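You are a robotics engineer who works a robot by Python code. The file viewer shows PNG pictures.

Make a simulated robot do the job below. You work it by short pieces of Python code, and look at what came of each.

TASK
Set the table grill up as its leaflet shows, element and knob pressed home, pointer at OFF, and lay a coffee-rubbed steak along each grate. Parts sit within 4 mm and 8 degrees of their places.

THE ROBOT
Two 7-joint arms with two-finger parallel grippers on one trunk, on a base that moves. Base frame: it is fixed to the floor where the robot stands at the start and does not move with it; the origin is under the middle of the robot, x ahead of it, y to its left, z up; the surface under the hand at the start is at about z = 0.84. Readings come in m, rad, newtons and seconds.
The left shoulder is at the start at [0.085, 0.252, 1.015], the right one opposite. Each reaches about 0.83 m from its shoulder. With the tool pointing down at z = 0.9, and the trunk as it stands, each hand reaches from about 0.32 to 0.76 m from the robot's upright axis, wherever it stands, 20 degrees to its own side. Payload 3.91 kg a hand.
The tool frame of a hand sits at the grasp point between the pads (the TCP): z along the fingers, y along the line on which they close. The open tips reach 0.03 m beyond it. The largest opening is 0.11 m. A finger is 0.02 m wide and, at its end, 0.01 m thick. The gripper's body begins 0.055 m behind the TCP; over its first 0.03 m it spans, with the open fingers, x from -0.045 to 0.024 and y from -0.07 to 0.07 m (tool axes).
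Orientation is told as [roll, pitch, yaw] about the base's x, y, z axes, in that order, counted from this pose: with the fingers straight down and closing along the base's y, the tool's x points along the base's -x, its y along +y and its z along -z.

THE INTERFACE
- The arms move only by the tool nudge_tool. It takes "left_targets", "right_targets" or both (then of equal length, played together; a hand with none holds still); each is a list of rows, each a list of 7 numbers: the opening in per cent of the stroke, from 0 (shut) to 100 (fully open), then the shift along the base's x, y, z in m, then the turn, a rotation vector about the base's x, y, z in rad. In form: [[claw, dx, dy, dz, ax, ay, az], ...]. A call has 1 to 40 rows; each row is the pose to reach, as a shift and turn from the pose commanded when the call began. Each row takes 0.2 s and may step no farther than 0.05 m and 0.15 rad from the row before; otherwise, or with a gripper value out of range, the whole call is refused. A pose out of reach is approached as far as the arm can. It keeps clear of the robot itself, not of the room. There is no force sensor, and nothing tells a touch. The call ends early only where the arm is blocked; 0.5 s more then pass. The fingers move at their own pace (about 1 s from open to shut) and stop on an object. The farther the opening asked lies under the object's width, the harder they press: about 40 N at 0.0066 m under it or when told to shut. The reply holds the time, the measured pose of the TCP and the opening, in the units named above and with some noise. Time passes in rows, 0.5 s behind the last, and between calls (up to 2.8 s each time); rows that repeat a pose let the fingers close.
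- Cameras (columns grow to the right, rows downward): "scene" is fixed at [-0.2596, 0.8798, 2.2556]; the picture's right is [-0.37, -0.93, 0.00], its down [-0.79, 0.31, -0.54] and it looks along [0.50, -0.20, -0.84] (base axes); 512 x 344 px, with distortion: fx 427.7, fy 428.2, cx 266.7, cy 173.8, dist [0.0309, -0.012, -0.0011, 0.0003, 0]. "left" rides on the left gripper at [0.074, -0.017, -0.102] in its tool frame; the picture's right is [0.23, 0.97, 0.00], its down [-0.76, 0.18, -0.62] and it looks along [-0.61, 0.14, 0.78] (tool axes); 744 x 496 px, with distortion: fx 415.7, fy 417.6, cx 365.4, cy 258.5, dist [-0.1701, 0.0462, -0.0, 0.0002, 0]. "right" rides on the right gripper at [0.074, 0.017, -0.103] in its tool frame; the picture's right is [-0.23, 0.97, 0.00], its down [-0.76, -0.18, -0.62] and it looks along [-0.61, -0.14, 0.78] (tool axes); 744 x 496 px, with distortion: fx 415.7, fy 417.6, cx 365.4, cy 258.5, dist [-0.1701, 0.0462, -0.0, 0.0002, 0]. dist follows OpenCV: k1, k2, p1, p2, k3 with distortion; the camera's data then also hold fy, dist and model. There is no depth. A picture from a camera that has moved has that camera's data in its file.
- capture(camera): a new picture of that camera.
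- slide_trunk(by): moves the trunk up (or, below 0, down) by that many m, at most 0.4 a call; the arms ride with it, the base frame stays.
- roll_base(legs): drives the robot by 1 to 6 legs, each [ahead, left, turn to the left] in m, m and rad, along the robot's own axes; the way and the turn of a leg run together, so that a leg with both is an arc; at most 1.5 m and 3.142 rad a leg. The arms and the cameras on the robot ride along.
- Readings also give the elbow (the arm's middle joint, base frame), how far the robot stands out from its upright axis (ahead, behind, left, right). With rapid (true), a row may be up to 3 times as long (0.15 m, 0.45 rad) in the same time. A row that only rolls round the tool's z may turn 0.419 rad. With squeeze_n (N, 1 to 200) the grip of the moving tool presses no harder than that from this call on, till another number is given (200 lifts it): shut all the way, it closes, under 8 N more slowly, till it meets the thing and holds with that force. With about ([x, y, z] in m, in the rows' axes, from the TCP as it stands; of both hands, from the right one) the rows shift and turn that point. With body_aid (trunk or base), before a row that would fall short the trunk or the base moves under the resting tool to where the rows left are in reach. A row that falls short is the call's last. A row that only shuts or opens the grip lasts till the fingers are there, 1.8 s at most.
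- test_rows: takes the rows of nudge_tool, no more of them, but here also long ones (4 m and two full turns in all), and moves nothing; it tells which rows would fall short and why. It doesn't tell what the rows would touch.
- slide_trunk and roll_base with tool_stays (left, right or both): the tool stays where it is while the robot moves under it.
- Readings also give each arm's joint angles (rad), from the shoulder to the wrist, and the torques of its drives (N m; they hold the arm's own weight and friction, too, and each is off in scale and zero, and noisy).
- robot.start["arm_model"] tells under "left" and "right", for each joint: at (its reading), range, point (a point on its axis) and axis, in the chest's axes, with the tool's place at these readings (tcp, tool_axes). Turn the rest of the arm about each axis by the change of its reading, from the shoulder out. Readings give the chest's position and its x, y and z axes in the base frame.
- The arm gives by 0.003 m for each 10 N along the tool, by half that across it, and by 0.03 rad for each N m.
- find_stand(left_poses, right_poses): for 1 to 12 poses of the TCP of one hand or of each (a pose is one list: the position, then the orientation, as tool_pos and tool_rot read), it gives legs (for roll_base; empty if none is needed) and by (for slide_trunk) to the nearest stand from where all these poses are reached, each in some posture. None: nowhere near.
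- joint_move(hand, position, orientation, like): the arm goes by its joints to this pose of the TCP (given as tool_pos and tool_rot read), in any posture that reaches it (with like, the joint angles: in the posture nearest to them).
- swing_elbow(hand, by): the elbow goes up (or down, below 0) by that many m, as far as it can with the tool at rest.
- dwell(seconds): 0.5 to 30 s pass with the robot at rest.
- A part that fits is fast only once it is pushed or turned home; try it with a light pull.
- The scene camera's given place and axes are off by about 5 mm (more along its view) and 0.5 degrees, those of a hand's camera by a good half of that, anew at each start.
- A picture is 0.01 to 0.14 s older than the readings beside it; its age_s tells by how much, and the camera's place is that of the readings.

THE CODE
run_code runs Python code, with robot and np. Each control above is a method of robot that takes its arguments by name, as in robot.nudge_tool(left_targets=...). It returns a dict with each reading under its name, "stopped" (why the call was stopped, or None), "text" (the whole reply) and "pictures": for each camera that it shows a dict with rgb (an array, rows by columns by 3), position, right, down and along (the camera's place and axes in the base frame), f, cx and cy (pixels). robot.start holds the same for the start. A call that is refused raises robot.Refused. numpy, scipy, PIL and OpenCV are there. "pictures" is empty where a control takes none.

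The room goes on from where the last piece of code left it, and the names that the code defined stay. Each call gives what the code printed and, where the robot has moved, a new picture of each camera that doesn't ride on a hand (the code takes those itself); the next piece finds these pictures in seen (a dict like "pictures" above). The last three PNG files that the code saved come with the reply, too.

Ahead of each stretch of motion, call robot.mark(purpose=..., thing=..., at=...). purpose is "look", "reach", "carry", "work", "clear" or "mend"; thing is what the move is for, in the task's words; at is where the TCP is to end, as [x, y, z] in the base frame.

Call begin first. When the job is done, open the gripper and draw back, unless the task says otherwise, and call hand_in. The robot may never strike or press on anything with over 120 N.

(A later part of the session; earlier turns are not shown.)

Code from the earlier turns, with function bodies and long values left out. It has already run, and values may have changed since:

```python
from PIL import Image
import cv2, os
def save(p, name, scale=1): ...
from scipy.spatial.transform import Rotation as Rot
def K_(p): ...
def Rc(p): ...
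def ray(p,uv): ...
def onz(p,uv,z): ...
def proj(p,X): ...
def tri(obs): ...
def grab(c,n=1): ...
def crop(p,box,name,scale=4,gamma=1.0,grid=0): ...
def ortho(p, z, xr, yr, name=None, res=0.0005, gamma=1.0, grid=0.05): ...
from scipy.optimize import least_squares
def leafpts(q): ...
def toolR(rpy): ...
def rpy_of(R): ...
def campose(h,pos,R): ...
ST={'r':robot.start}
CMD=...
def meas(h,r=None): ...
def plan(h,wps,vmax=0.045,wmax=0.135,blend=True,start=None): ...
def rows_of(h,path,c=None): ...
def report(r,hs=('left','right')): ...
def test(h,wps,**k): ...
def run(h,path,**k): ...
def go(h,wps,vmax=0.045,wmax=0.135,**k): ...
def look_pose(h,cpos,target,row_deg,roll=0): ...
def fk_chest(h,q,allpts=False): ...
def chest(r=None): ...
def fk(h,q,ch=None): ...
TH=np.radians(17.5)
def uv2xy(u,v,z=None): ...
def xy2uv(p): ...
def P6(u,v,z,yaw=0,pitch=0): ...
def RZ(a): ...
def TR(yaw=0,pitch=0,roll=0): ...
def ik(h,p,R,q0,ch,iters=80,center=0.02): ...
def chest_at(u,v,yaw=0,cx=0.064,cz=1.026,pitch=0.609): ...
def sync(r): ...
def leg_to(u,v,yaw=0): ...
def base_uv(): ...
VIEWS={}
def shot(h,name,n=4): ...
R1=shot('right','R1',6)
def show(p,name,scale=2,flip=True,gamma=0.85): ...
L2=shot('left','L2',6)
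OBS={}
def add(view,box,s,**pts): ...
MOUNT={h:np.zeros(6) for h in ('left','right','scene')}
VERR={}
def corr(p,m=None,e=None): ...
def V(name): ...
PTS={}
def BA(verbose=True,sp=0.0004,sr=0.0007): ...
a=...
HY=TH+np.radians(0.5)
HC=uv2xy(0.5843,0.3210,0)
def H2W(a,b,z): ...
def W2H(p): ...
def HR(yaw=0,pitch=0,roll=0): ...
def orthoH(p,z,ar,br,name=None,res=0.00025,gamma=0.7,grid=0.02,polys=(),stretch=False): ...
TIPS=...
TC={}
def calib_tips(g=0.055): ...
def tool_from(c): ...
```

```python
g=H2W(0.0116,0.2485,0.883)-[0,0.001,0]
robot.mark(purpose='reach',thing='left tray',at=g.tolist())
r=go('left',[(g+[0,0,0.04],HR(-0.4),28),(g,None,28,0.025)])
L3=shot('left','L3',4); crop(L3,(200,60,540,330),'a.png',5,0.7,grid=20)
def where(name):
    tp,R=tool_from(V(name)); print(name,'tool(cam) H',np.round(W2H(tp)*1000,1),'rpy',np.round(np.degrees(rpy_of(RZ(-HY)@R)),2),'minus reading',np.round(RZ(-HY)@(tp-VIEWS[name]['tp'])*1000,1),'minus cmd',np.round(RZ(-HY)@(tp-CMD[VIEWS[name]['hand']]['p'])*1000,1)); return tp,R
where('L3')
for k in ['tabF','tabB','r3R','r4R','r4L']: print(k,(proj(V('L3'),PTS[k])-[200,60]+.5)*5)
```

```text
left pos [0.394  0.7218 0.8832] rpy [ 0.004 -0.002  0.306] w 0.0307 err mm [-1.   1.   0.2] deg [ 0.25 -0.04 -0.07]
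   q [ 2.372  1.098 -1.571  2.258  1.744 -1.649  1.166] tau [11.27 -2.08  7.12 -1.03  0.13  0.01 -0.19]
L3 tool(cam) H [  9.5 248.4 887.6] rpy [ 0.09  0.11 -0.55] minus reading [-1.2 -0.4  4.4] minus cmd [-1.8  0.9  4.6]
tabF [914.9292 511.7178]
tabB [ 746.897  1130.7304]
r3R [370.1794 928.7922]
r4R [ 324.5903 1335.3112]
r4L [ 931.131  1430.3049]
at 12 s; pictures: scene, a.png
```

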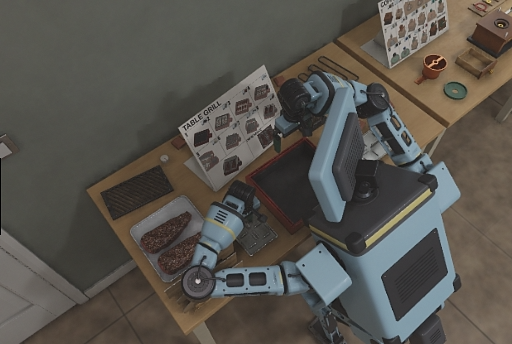

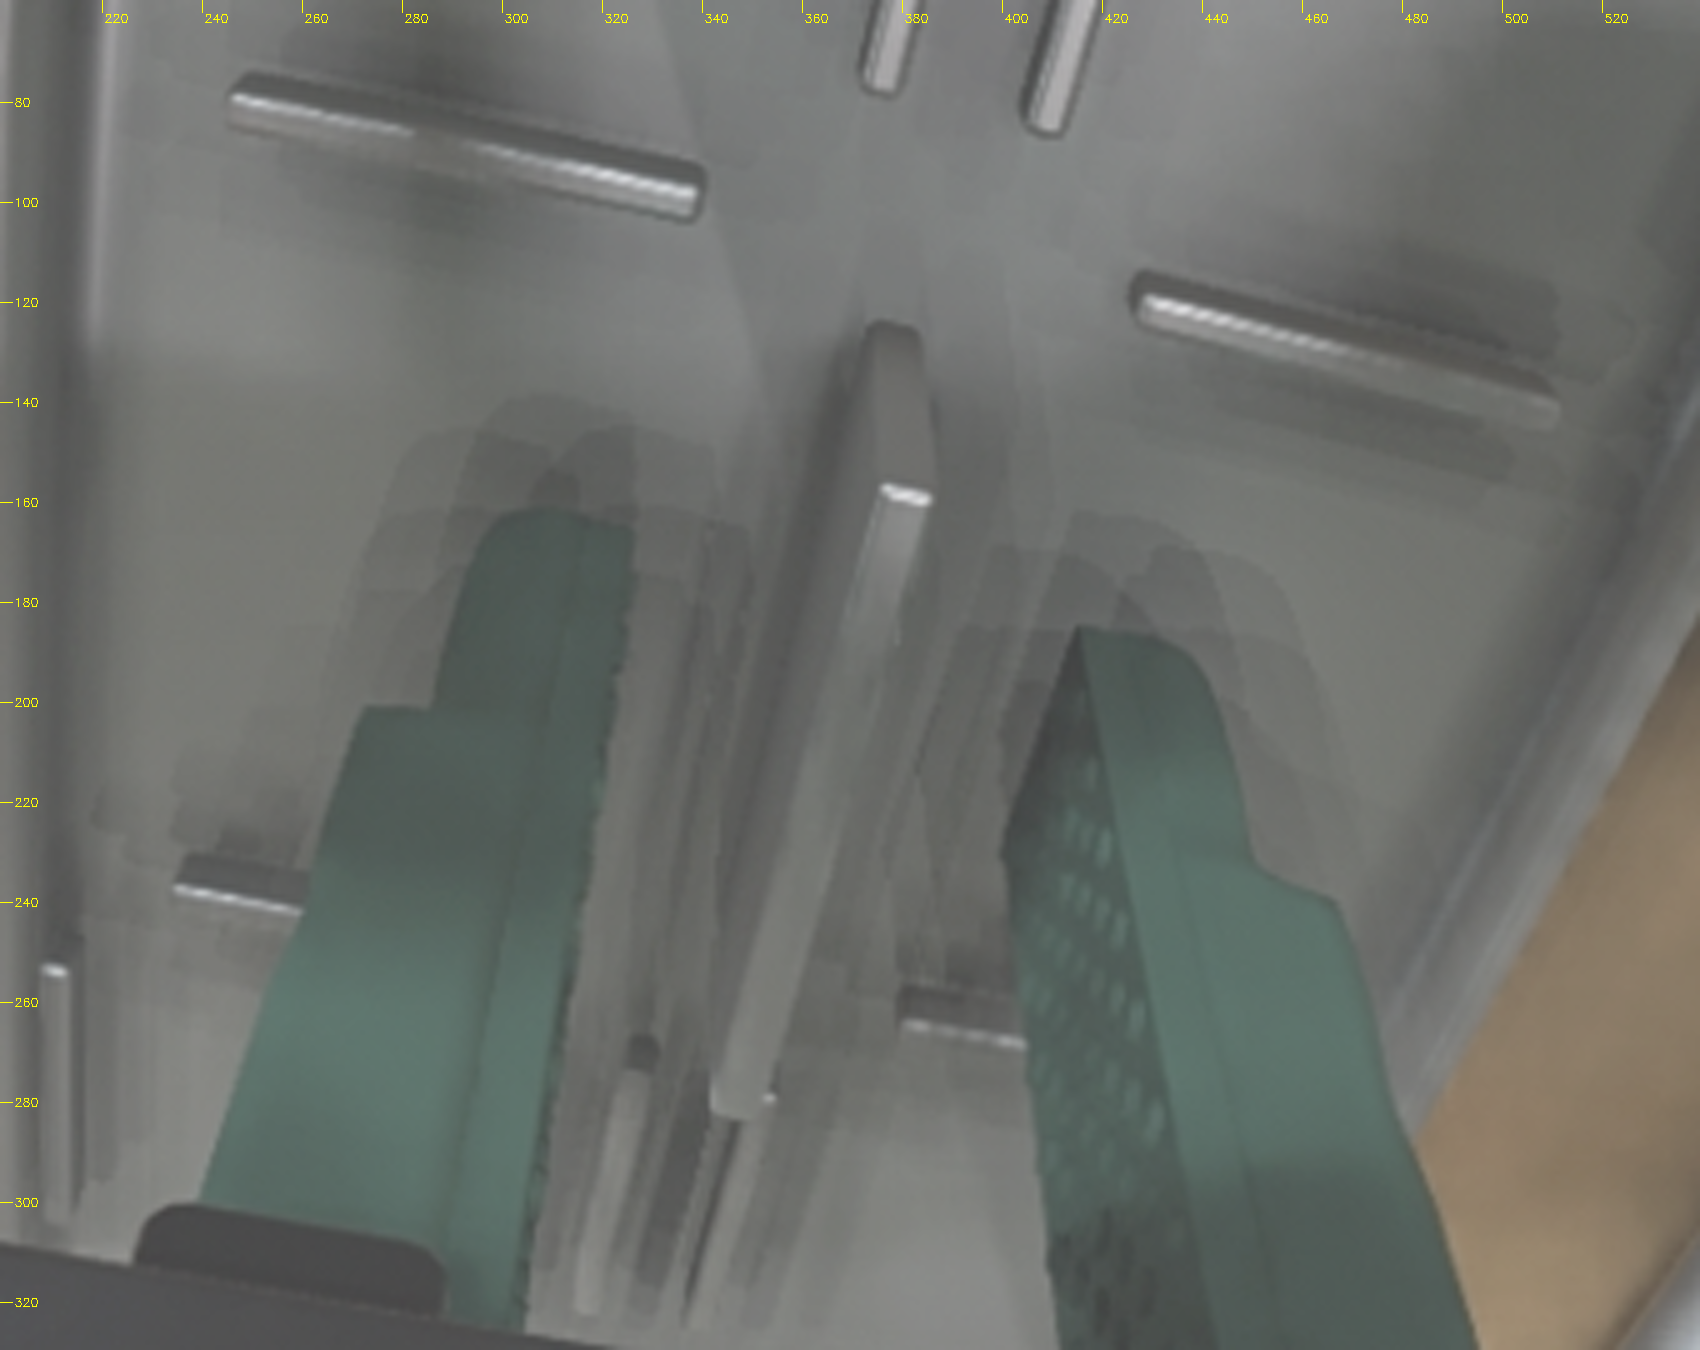

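```python
add('L3',(200,60),5,tabF=(906,494),tabB=(733,1115),r2R=(467,146),r2L=(1346,350))
BA()
for k in ['tabF','tabB','r2R','r2L','r3R','RBL','RBR','NFo','NBo']: print(k,np.round(W2H(PTS[k])*1000,1))
TIPOBS={'left':[(0.1099,i,TIPS['left'][i]) for i in range(4)],'right':[(0.11,i,TIPS['right'][i]) for i in range(4)]}
for i,XY in ((0,(635,527)),(2,(1081,626)),(3,(1001,850))): TIPOBS['left'].append((0.0307,i,np.array(XY)/5+[199.5,59.5]))
def calib_tips():
    base={}
    for h in TIPOBS:
        p=campose(h,[0,0,0],np.eye(3)); p['position']=np.array([0.074,-0.017,-0.102] if h=='left' else [0.074,0.017,-0.103]); p['hand']=h; base[h]=corr(p)
    def f(x):
        w,dg=x[12:14]; res=[]
        for j,h in enumerate(base):
            y=x[6*j:6*j+6]; q=dict(base[h]); q['position']=y[:3]; q['right'],q['down'],q['along']=Rc(base[h])@Rot.from_rotvec(y[3:]).as_matrix()
            for op,i,uv in TIPOBS[h]:
                res.append((proj(q,[w*(1,-1,1,-1)[i],(op/2+dg)*(-1,-1,1,1)[i],.03])-uv)/0.5)
            res.append(y[3:]/0.002)
        return np.concatenate(res)
    s=least_squares(f,np.r_[base['left']['position'],0,0,0,base['right']['position'],0,0,0,0.0095,0],x_scale=1e-3)
    for j,h in enumerate(base):
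        y=s.x[6*j:6*j+6]; TC[h]=(y[:3],Rc(base[h])@Rot.from_rotvec(y[3:]).as_matrix()); print(h,'BA cam',base[h]['position'],'tips cam',y[:3],np.degrees(y[3:]))
    print('w,dg',s.x[12:],'max res',np.abs(s.fun).max()*.5)
calib_tips()
where('L3'); where('L2'); where('R1')
```

```text
left mount mm [ 0.9098  0.6445 -2.0722] deg [ 0.033  -0.0451  0.1424]
right mount mm [-0.4082  0.2621  3.4159] deg [ 0.0789  0.137  -0.0437]
L0 rms 0.30 verr [ 0.1 -0.2  0.   0.1  0.2  0. ] []
L2 rms 0.26 verr [-0.3 -0.2 -0.1  0.1 -0.2 -0. ] []
L3 rms 0.19 verr [ 0.1  0.4  0.2 -0.2  0.1 -0.1] []
R0 rms 0.26 verr [-0.1  0.1  0.1 -0.2 -0.  -0.2] []
R1 rms 0.27 verr [ 0.2 -0.1 -0.2  0.2  0.1  0.2] []
tabF [-13.1 248.5 872.7]
tabB [ 37.9 248.2 872.8]
r2R [-21.1 217.6 850. ]
r2L [-20.4 279.4 849.2]
r3R [ 43.8 216.8 849.3]
RBL [136.3 147.  915.5]
RBR [ 136.1 -148.2  914.4]
NFo [ -26.2 -148.1  915.5]
NBo [  26.3 -148.   915.2]
left BA cam [ 0.075  -0.0163 -0.104 ] tips cam [ 0.0754 -0.0177 -0.1019] [ 0.0174 -0.0125  0.0294]
right BA cam [ 0.0718  0.0161 -0.1005] tips cam [ 0.0716  0.0154 -0.1   ] [0.0025 0.038  0.0004]
w,dg [0.0096 0.0008] max res 1.4248619565888134
L3 tool(cam) H [ 11.1 249.2 885.9] rpy [ 0.08  0.08 -0.59] minus reading [0.4 0.3 2.7] minus cmd [-0.2  1.6  2.9]
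L2 tool(cam) H [   3.8  245.8 1012.7] rpy [-0.42  0.17 -0.62] minus reading [1.7 1.3 1.8] minus cmd [ -7.5  -1.7 129.7]
R1 tool(cam) H [  33.3   23.8 1165.8] rpy [-0.02 -0.03 -0.38] minus reading [3.4 1.  1.9] minus cmd [3.4 1.  1.9]
at 12 s; pictures: none, as the robot has not moved
```

```python
def run2(pl,pr,**k):
    n=max(len(pl),len(pr))
    hold=lambda h:(CMD[h]['p'],CMD[h]['R'],CMD[h]['g'])
    pl=list(pl)+[pl[-1] if pl else hold('left')]*(n-len(pl)); pr=list(pr)+[pr[-1] if pr else hold('right')]*(n-len(pr))
    for i in range(0,n,40):
        a,b=pl[i:i+40],pr[i:i+40]
        r=robot.nudge_tool(left_targets=rows_of('left',a),right_targets=rows_of('right',b),**k)
        for h,s in (('left',a),('right',b)): CMD[h]=dict(p=s[-1][0].copy(),R=s[-1][1].copy(),g=s[-1][2])
        if r.get('stopped'): break
    report(r); return r
def grip(h,g,**k): return run(h,[(CMD[h]['p'],CMD[h]['R'],g)],**k)
def smooth(h,wps,vmax=0.045,wmax=0.13,r=0.04,start=None):
    """rounded polyline through the waypoints (pos,R,grip); rotation and grip follow the segment"""
    c=start or CMD[h]; P=[c['p']]; Rs=[c['R']]; G=[c['g']]
    for w in wps:
        P.append(P[-1] if w[0] is None else np.array(w[0],float)); Rs.append(Rs[-1] if w[1] is None else w[1]); G.append(G[-1] if w[2] is None else w[2])
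    n=len(P)-1; L=[np.linalg.norm(P[i+1]-P[i]) for i in range(n)]
    rv=[Rot.from_matrix(Rs[i+1]@Rs[i].T).as_rotvec() for i in range(n)]
    vs=[(w[3] if len(w)>3 else vmax) for w in wps]
    T=np.array([max(L[i]/vs[i],np.linalg.norm(rv[i])/wmax,1e-6) for i in range(n)]); C=np.r_[0,np.cumsum(T)]
    rad=[0]+[min(r,0.45*L[i-1],0.45*L[i]) for i in range(1,n)]+[0]
    def at(t):
        i=min(np.searchsorted(C,t,side='right')-1,n-1); s=(t-C[i])/T[i]; d=s*L[i]; p=P[i]+(P[i+1]-P[i])*s
        for k,dist,sg in ((i,d,1),(i+1,L[i]-d,-1)):
            if 0<k<n and rad[k]>1e-6 and dist<rad[k]:
                a=P[k]+(P[k-1]-P[k])/L[k-1]*rad[k]; b=P[k]+(P[k+1]-P[k])/L[k]*rad[k]; w=0.5+sg*0.5*dist/rad[k]
                p=(1-w)**2*a+2*w*(1-w)*P[k]+w*w*b
        return (p,Rot.from_rotvec(rv[i]*s).as_matrix()@Rs[i],G[i+1])
    N=int(np.ceil(C[-1]-1e-6)); N=max(N,1)
    return [at(C[-1]*k/N) for k in range(1,N+1)]
tb=onz(V('R0'),[(873/2-.25,297/2-.25),(962/2-.25,248/2-.25)],0.873); print([W2H(x) for x in tb])
TR_c=W2H(tb.mean(0))
robot.mark(purpose='carry',thing='left tray',at=H2W(0,0.063,0.895).tolist())
r=grip('left',0)
p0=CMD['left']['p']
pl=smooth('left',[(p0+[0,0,0.10],None,0,0.03),(H2W(0,0.063,0.985),HR(0.1),0,0.035)])
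pr=smooth('right',[(H2W(TR_c[0],TR_c[1]+0.01,1.0),HR(-90),28)])
print(len(pl),len(pr))
r=robot.test_rows(left_targets=rows_of('left',pl+[pl[-1]]*(len(pr)-len(pl))),right_targets=rows_of('right',pr)); print(r['text'])
```

```text
[array([-0.0435, -0.4013,  0.873 ]), array([-0.0448, -0.3514,  0.873 ])]
left pos [0.3943 0.7217 0.8833] rpy [ 0.002 -0.002  0.306] w 0.0036 err mm [-0.7  0.9  0.3] deg [ 0.14 -0.07 -0.07]
   q [ 2.372  1.098 -1.569  2.258  1.744 -1.649  1.166] tau [10.82 -1.52  7.05 -0.62  0.16 -0.01 -0.13]
9 13
every row is in reach
at 13 s; pictures: scene
```

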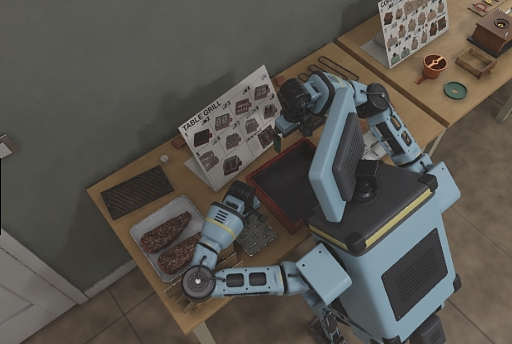

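```python
r=run2(pl,pr)
L4=shot('left','L4',4); R2=shot('right','R2',4)
show(L4,'l.png',flip=False,gamma=0.7); show(R2,'r.png',flip=False,gamma=0.7)
where('L4'); where('R2')
```

```text
left pos [0.4409 0.543  0.985 ] rpy [-0.002 -0.005  0.316] w 0.0036 err mm [-0.4  1.2  0. ] deg [-0.02 -0.31  0.01]
   q [ 2.557  0.504 -1.489  2.035  1.986 -1.653  1.569] tau [15.1  -0.27  8.42 -3.18  0.19 -0.09 -0.14]
right pos [0.5345 0.1195 1.0011] rpy [-0.001  0.004 -1.259] w 0.0316 err mm [ 2.5 -0.3  1.1] deg [ 0.2   0.13 -0.14]
   q [ 2.639  1.342 -1.473  2.224 -1.129  1.927 -0.606] tau [ 9.21 -4.8   6.8  -1.54 -0.1  -0.36 -0.08]
L4 tool(cam) H [  0.   66.5 987.8] rpy [ 0.02 -0.13 -0.08] minus reading [0.  2.2 2.8] minus cmd [0.  3.5 2.8]
R2 tool(cam) H [ -39.7 -367.8 1001.2] rpy [ -0.04   0.13 -90.15] minus reading [ 2.1 -0.4  0.1] minus cmd [ 4.4 -1.4  1.2]
at 16 s; pictures: scene, l.png, r.png
```

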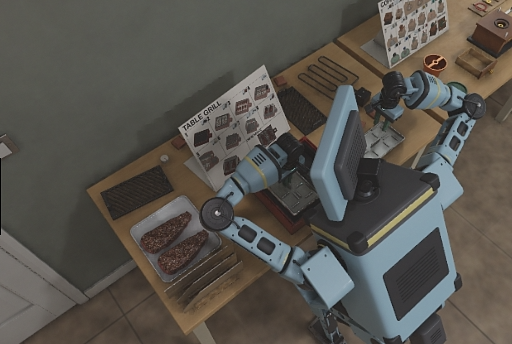

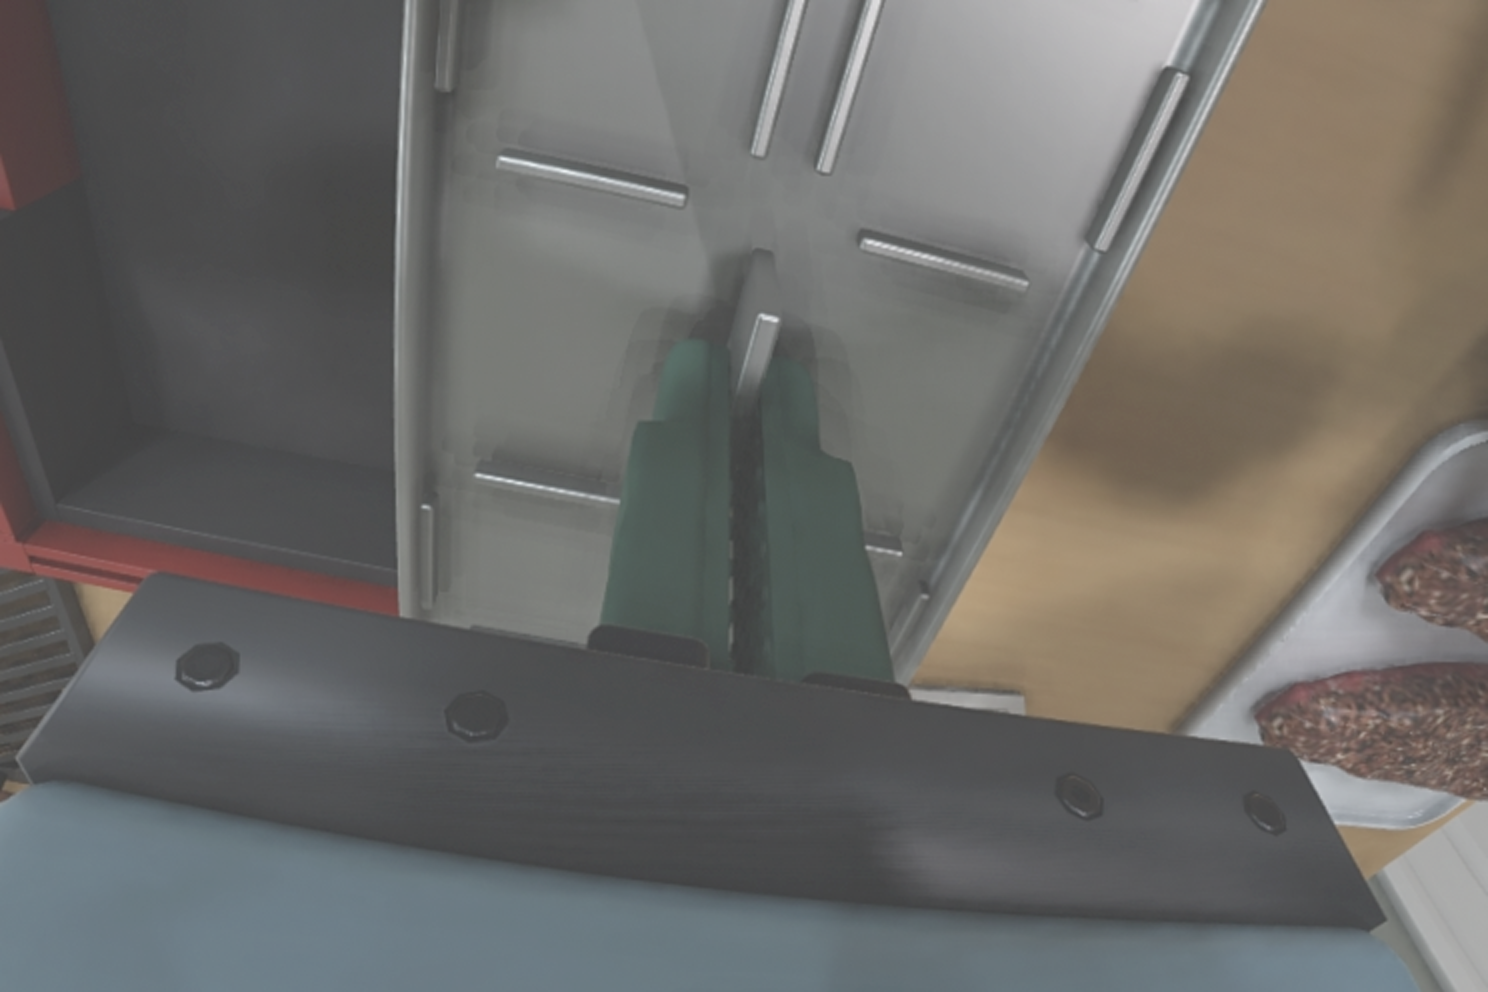

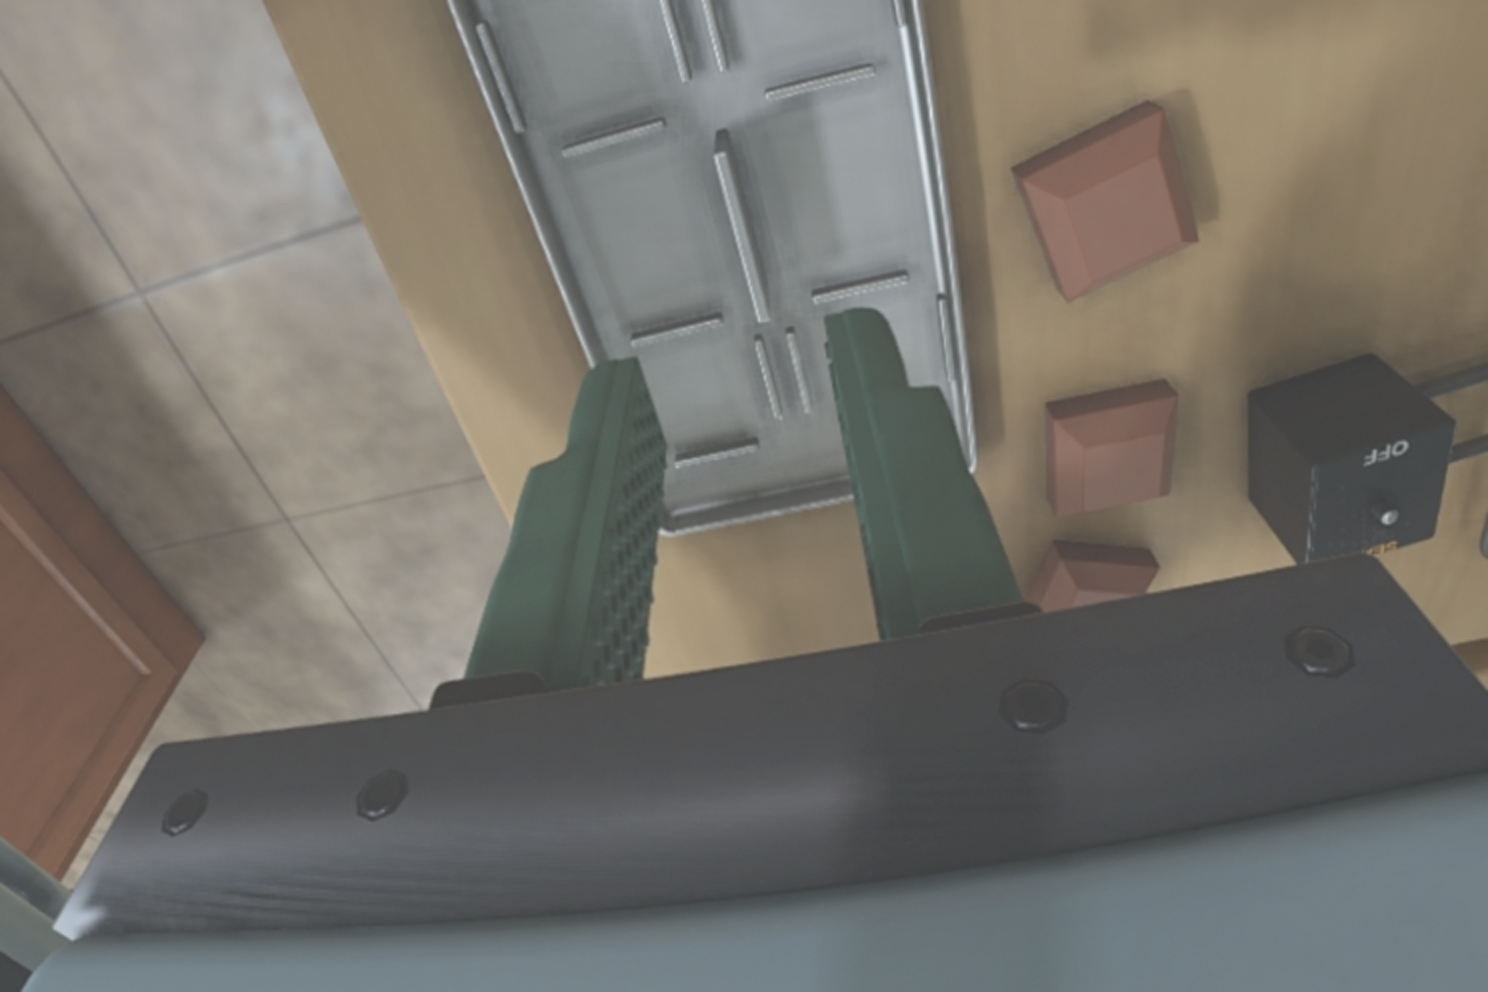

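```python
def rect(a,b,ha,hb,yaw=0):
    c=np.array([[ha,hb],[ha,-hb],[-ha,-hb],[-ha,hb]]); return c@RZ(np.radians(yaw))[:2,:2].T+[a,b]
HOUS=[rect(0,0,.115,.127),rect(0,0,.123,.135)]
orthoH(V('L4'),0.904,(-0.06,0.15),(-0.17,0.0),'a.png',res=0.0002,stretch=(0.1,0.45),gamma=0.8,polys=HOUS)
orthoH(V('L4'),0.8495+0.102,(-0.07,0.11),(-0.01,0.14),'b.png',res=0.0002,grid=0.01)
orthoH(V('R2'),0.8495,(-0.12,0.26),(-0.56,-0.30),'c.png',res=0.00025)
```

```text
at 16 s; pictures: a.png, b.png, c.png
```

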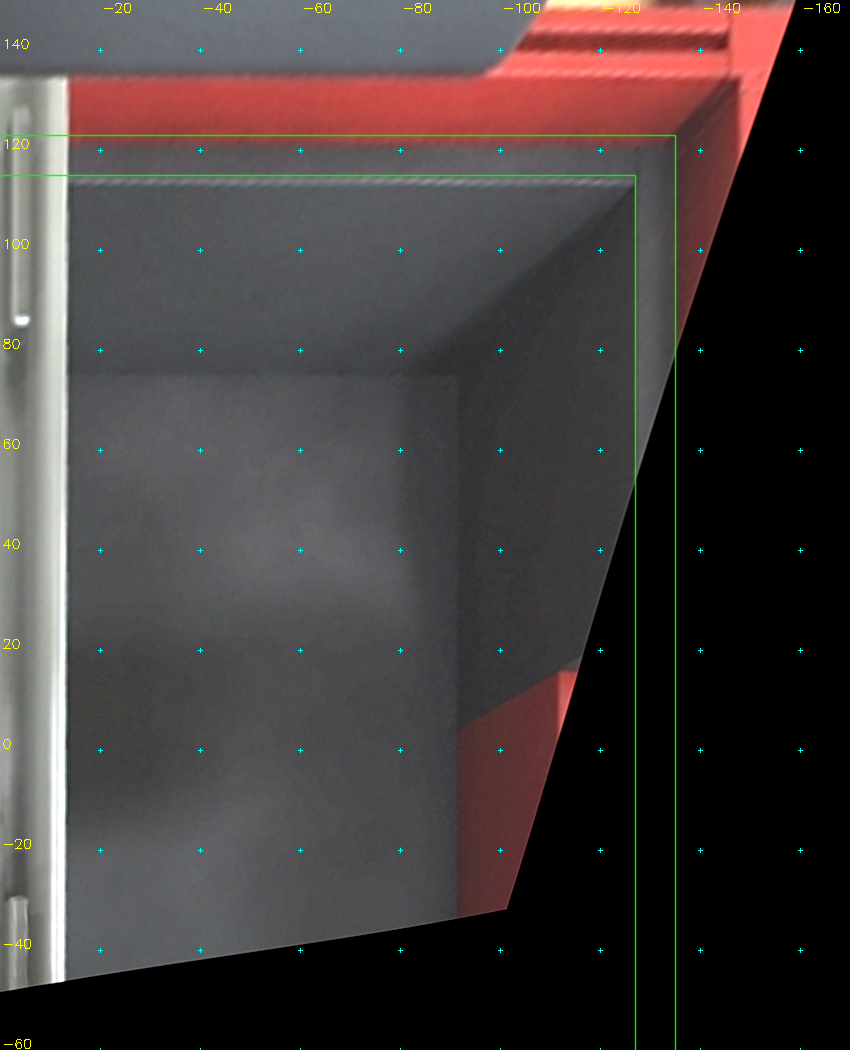

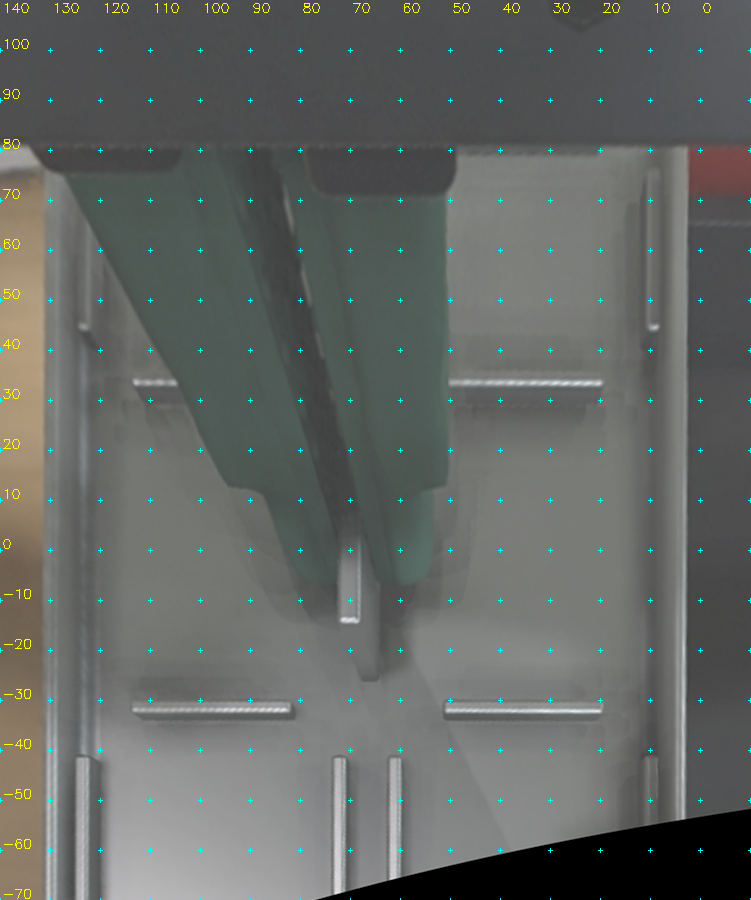

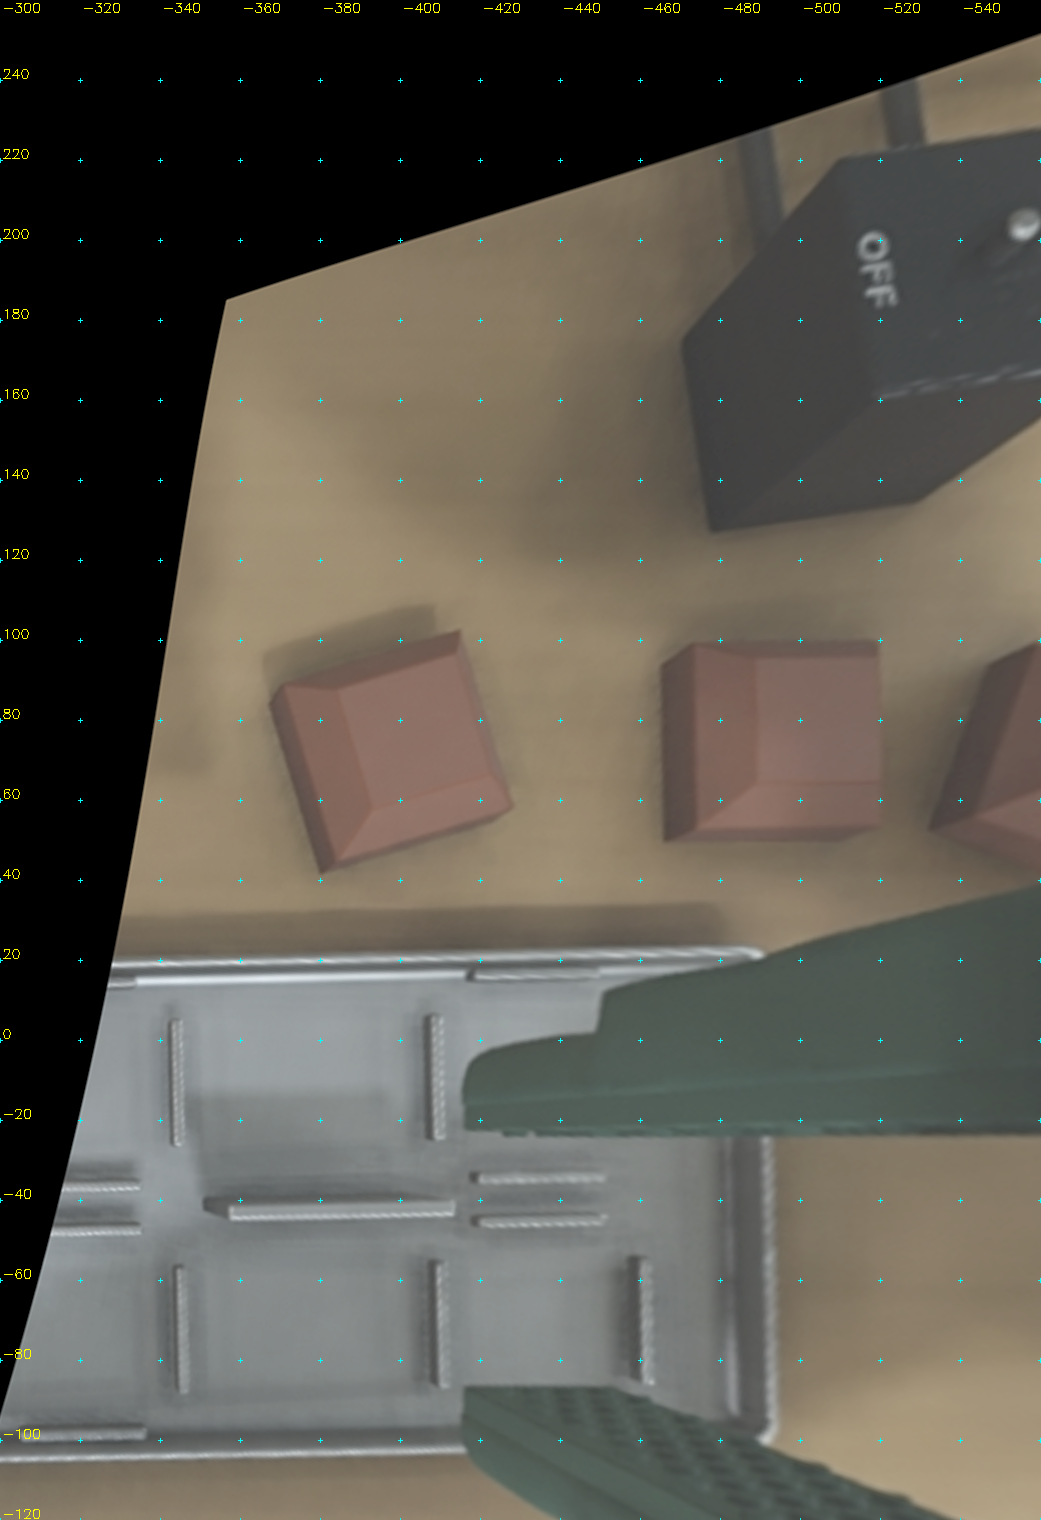

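```python
def dH(a=0,b=0,z=0): return RZ(HY)@np.array([a,b,z],float)
p0=CMD['left']['p']+dH(-0.001,-0.0037)
r=go('left',[([p0[0],p0[1],0.965],None,0,0.025),([p0[0],p0[1],0.905],None,0,0.02),([p0[0],p0[1],0.8955],None,0,0.01)])
L5=shot('left','L5',4); where('L5'); show(L5,'l.png',flip=False,gamma=0.6)
orthoH(V('L5'),0.8615,(-0.07,0.13),(-0.14,0.16),'b.png',res=0.00025,grid=0.01,gamma=0.6,polys=HOUS[:1])
```

```text
left pos [0.4409 0.5383 0.8981] rpy [ 0.001 -0.002  0.314] w 0.0036 err mm [-0.6  0.4  2.6] deg [ 0.09 -0.09 -0.11]
   q [ 2.423  0.499 -1.609  2.124  1.796 -1.525  1.623] tau [13.14 -0.57  7.26 -1.19  0.06  0.08 -0.16]
L5 tool(cam) H [ -0.2  60.7 901.6] rpy [ 0.01 -0.11 -0.1 ] minus reading [1.3 0.9 3.5] minus cmd [0.8 1.4 6.1]
at 17 s; pictures: scene, l.png, b.png
```

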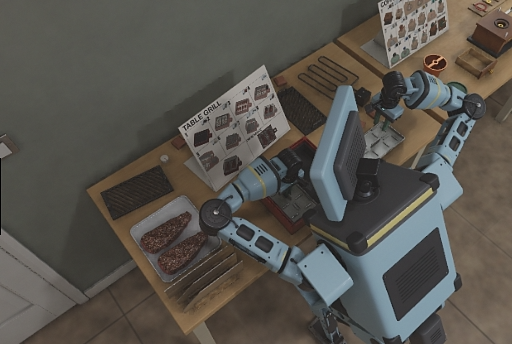

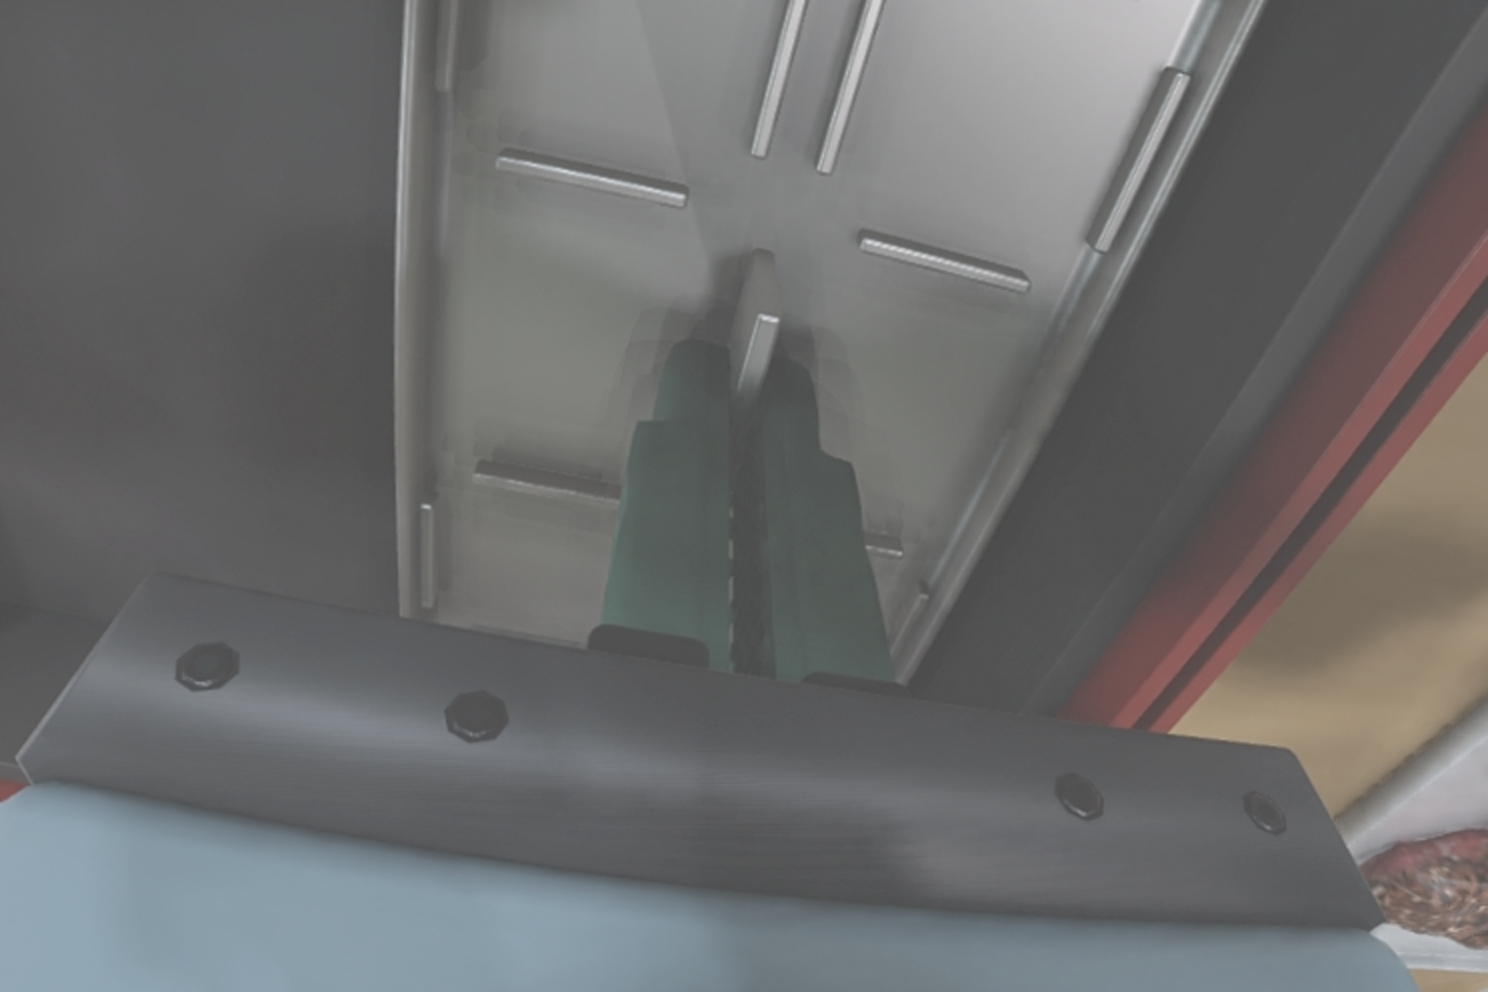

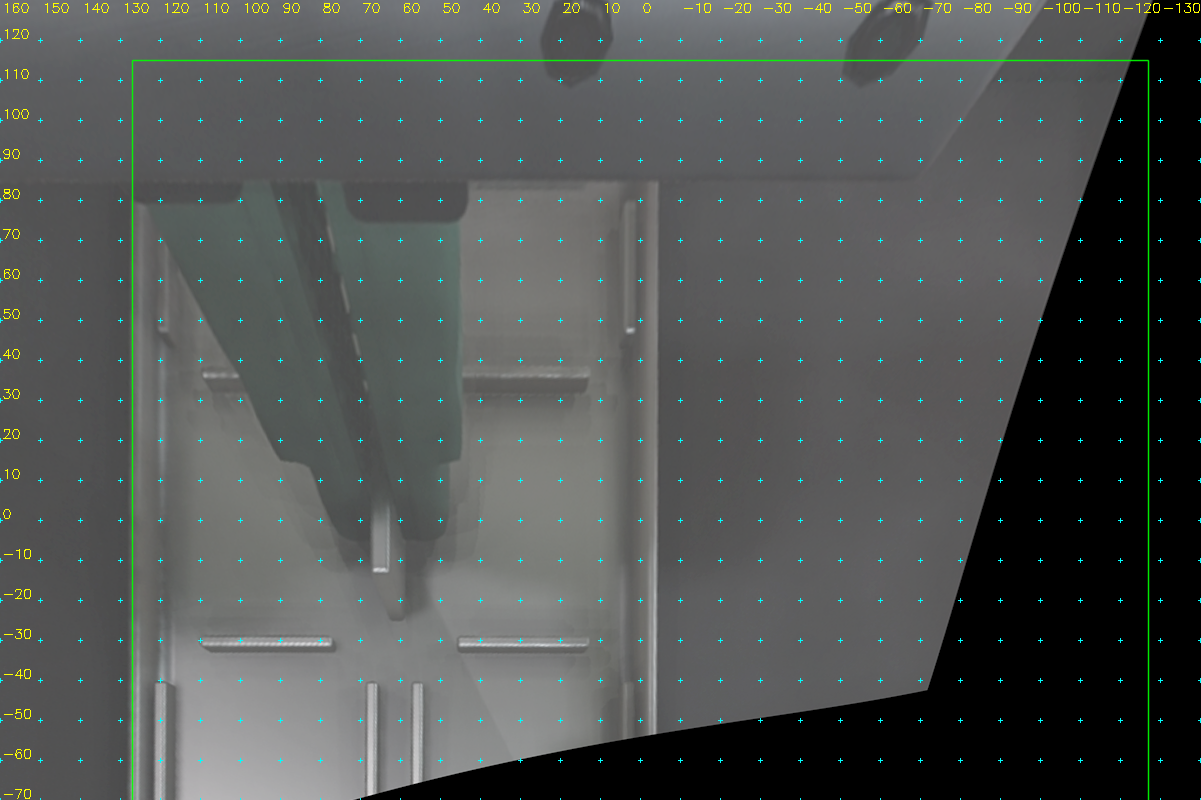

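```python
def profile(p,z,a0,a1,b0,b1,axis,ch=None,res=0.0001):
    raw=orthoH(p,z,(a0,a1),(b0,b1),'_t.png',res=res,grid=0).astype(float); os.remove('_t.png')
    if axis=='b': xs=np.arange(b1,b0,-res); y=raw.mean(0)
    else: xs=np.arange(a1,a0,-res); y=raw.mean(1)
    return xs[:len(y)],(y.mean(1) if ch is None else y[:,ch])
def edges(p,z,a0,a1,b0,b1,axis,ch=None,thr=0.25):
    from scipy.ndimage import gaussian_filter1d
    from scipy.signal import find_peaks
    xs,y=profile(p,z,a0,a1,b0,b1,axis,ch); d=gaussian_filter1d(y,3,order=1)
    pk,_=find_peaks(np.abs(d),height=thr*np.abs(d).max())
    return [(round(float(xs[i])*1000,1),round(float(-d[i]),2)) for i in pk]
for n,ar in (('L0',(-0.05,0.03)),('R1',(0.03,0.1)),('L2',(-0.04,0.02)),('L5',(-0.02,0.015))):
    print(n,edges(V(n),0.915,ar[0],ar[1],0.125,0.155,'b',0))
```

```text
L0 [(150.4, 2.35), (147.9, -3.1), (143.2, 3.5), (139.4, -3.36), (134.9, 2.3)]
R1 [(142.8, 3.07), (138.8, -2.41), (134.4, 1.94)]
L2 [(147.1, -2.85), (142.4, 5.19), (138.6, -4.52), (134.2, 4.68)]
L5 [(145.3, 2.77), (141.3, -3.83), (136.8, 1.84)]
at 17 s; pictures: none, as the robot has not moved
```

```python
robot.mark(purpose='clear',thing='left tray',at=uv2xy(0.84,0.71,1.03).tolist())
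p0=CMD['left']['p']+dH(0,0.0015,0.002)
r=run('left',[(p0,CMD['left']['R'],0),(p0,CMD['left']['R'],25)])
Rl=RZ(TH+np.radians(-55))@toolR([0,np.radians(-30),0])
pl=smooth('left',[(p0+[0,0,0.11],None,25,0.04),(uv2xy(0.66,0.66,1.03),TR(np.radians(-25)),60),(uv2xy(0.84,0.71,1.03),Rl,60)])
gR=H2W(-0.0408,-0.3762,0.883)-dH(0.003,-0.001,0)
pr=smooth('right',[(gR+[0,0,0.04],HR(-90+1.2),28),(gR,None,28,0.02)])
print(len(pl),len(pr))
r=robot.test_rows(left_targets=rows_of('left',pl)); print(r['text'])
ch=chest(); q=np.array(ST['r']['left_joint angles'])
for p,R,g in pl[::2]+[pl[-1]]:
    q,err,m,pts=ik('left',p,R,q,ch,iters=30); print(xy2uv(p),np.round(q,1),round(err,3),round(m,2),xy2uv(pts[3]))
```

```text
left pos [0.4415 0.5394 0.8974] rpy [ 0.    -0.003  0.311] w 0.0272 err mm [ 0.5  0.  -0.1] deg [ 0.05 -0.16 -0.28]
   q [ 2.423  0.504 -1.609  2.128  1.796 -1.527  1.621] tau [13.65  0.14  7.82 -1.55  0.16 -0.04 -0.14]
15 4
every row is in reach
[0.5828 0.3818 0.9371] [ 2.5  0.5 -1.5  2.1  1.9 -1.6  1.6] 0.0 0.41 [0.5626 0.6894 1.1094]
[0.5869 0.3967 1.003 ] [ 2.6  0.5 -1.4  2.   2.  -1.7  1.5] 0.0 0.3 [0.5479 0.6981 1.1384]
[0.6092 0.4769 1.0152] [ 2.6  0.7 -1.5  2.   2.  -1.8  1.2] 0.0 0.23 [0.5108 0.7595 1.1294]
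[0.6329 0.5625 1.0221] [ 2.6  0.9 -1.5  1.9  2.  -1.9  0.8] 0.0 0.16 [0.4692 0.8059 1.116 ]
[0.66   0.6448 1.0287] [ 2.6  1.1 -1.6  1.8  1.9 -1.9  0.4] 0.0 0.09 [0.4401 0.8298 1.1061]
[0.7141 0.675  1.03  ] [ 2.6  1.1 -1.5  1.6  1.8 -1.8  0. ] 0.0 0.2 [0.4443 0.8308 1.0933]
[0.7771 0.6925 1.03  ] [ 2.5  1.  -1.4  1.4  1.8 -1.7 -0.3] 0.0 0.33 [0.4651 0.8192 1.0826]
[0.84 0.71 1.03] [ 2.4  0.9 -1.3  1.   1.8 -1.6 -0.8] 0.0 0.4 [0.5004 0.7906 1.0763]
[0.84 0.71 1.03] [ 2.4  0.9 -1.3  1.   1.8 -1.6 -0.8] 0.0 0.39 [0.501  0.7903 1.0749]
at 18 s; pictures: scene
```

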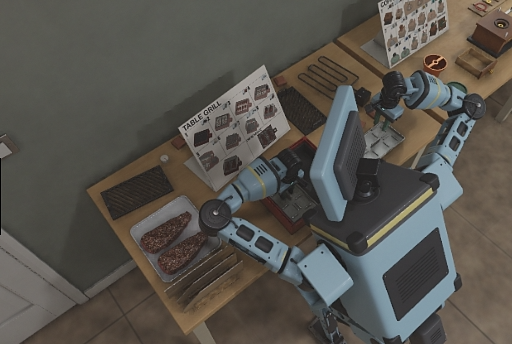

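```python
r=run2(pl,pr)
L6=shot('left','L6',4); R3=shot('right','R3',4); where('R3')
show(L6,'l.png',flip=True,gamma=0.7); crop(R3,(200,60,540,330),'a.png',5,0.7,grid=20)
```

```text
left pos [0.5885 0.9286 1.0302] rpy [-0.003 -0.522 -0.656] w 0.0656 err mm [ 0.9 -1.1  0.2] deg [-0.06  0.16 -0.17]
   q [ 2.379  0.862 -1.326  0.984  1.843 -1.611 -0.759] tau [16.86 -2.47  6.61  1.56  0.38  0.45 -0.12]
right pos [0.5358 0.1112 0.8849] rpy [-0.001  0.004 -1.236] w 0.0316 err mm [ 0.8 -0.3  1.9] deg [ 0.2   0.13 -0.02]
   q [ 2.384  1.464 -1.588  2.36  -1.417  1.686 -0.693] tau [ 8.21 -1.89  6.81 -0.54 -0.08 -0.33 -0.16]
R3 tool(cam) H [ -40.1 -373.9  883.8] rpy [  0.06   0.1  -88.69] minus reading [ 3.   1.8 -1.1] minus cmd [3.7 1.3 0.8]
at 22 s; pictures: scene, l.png, a.png
```

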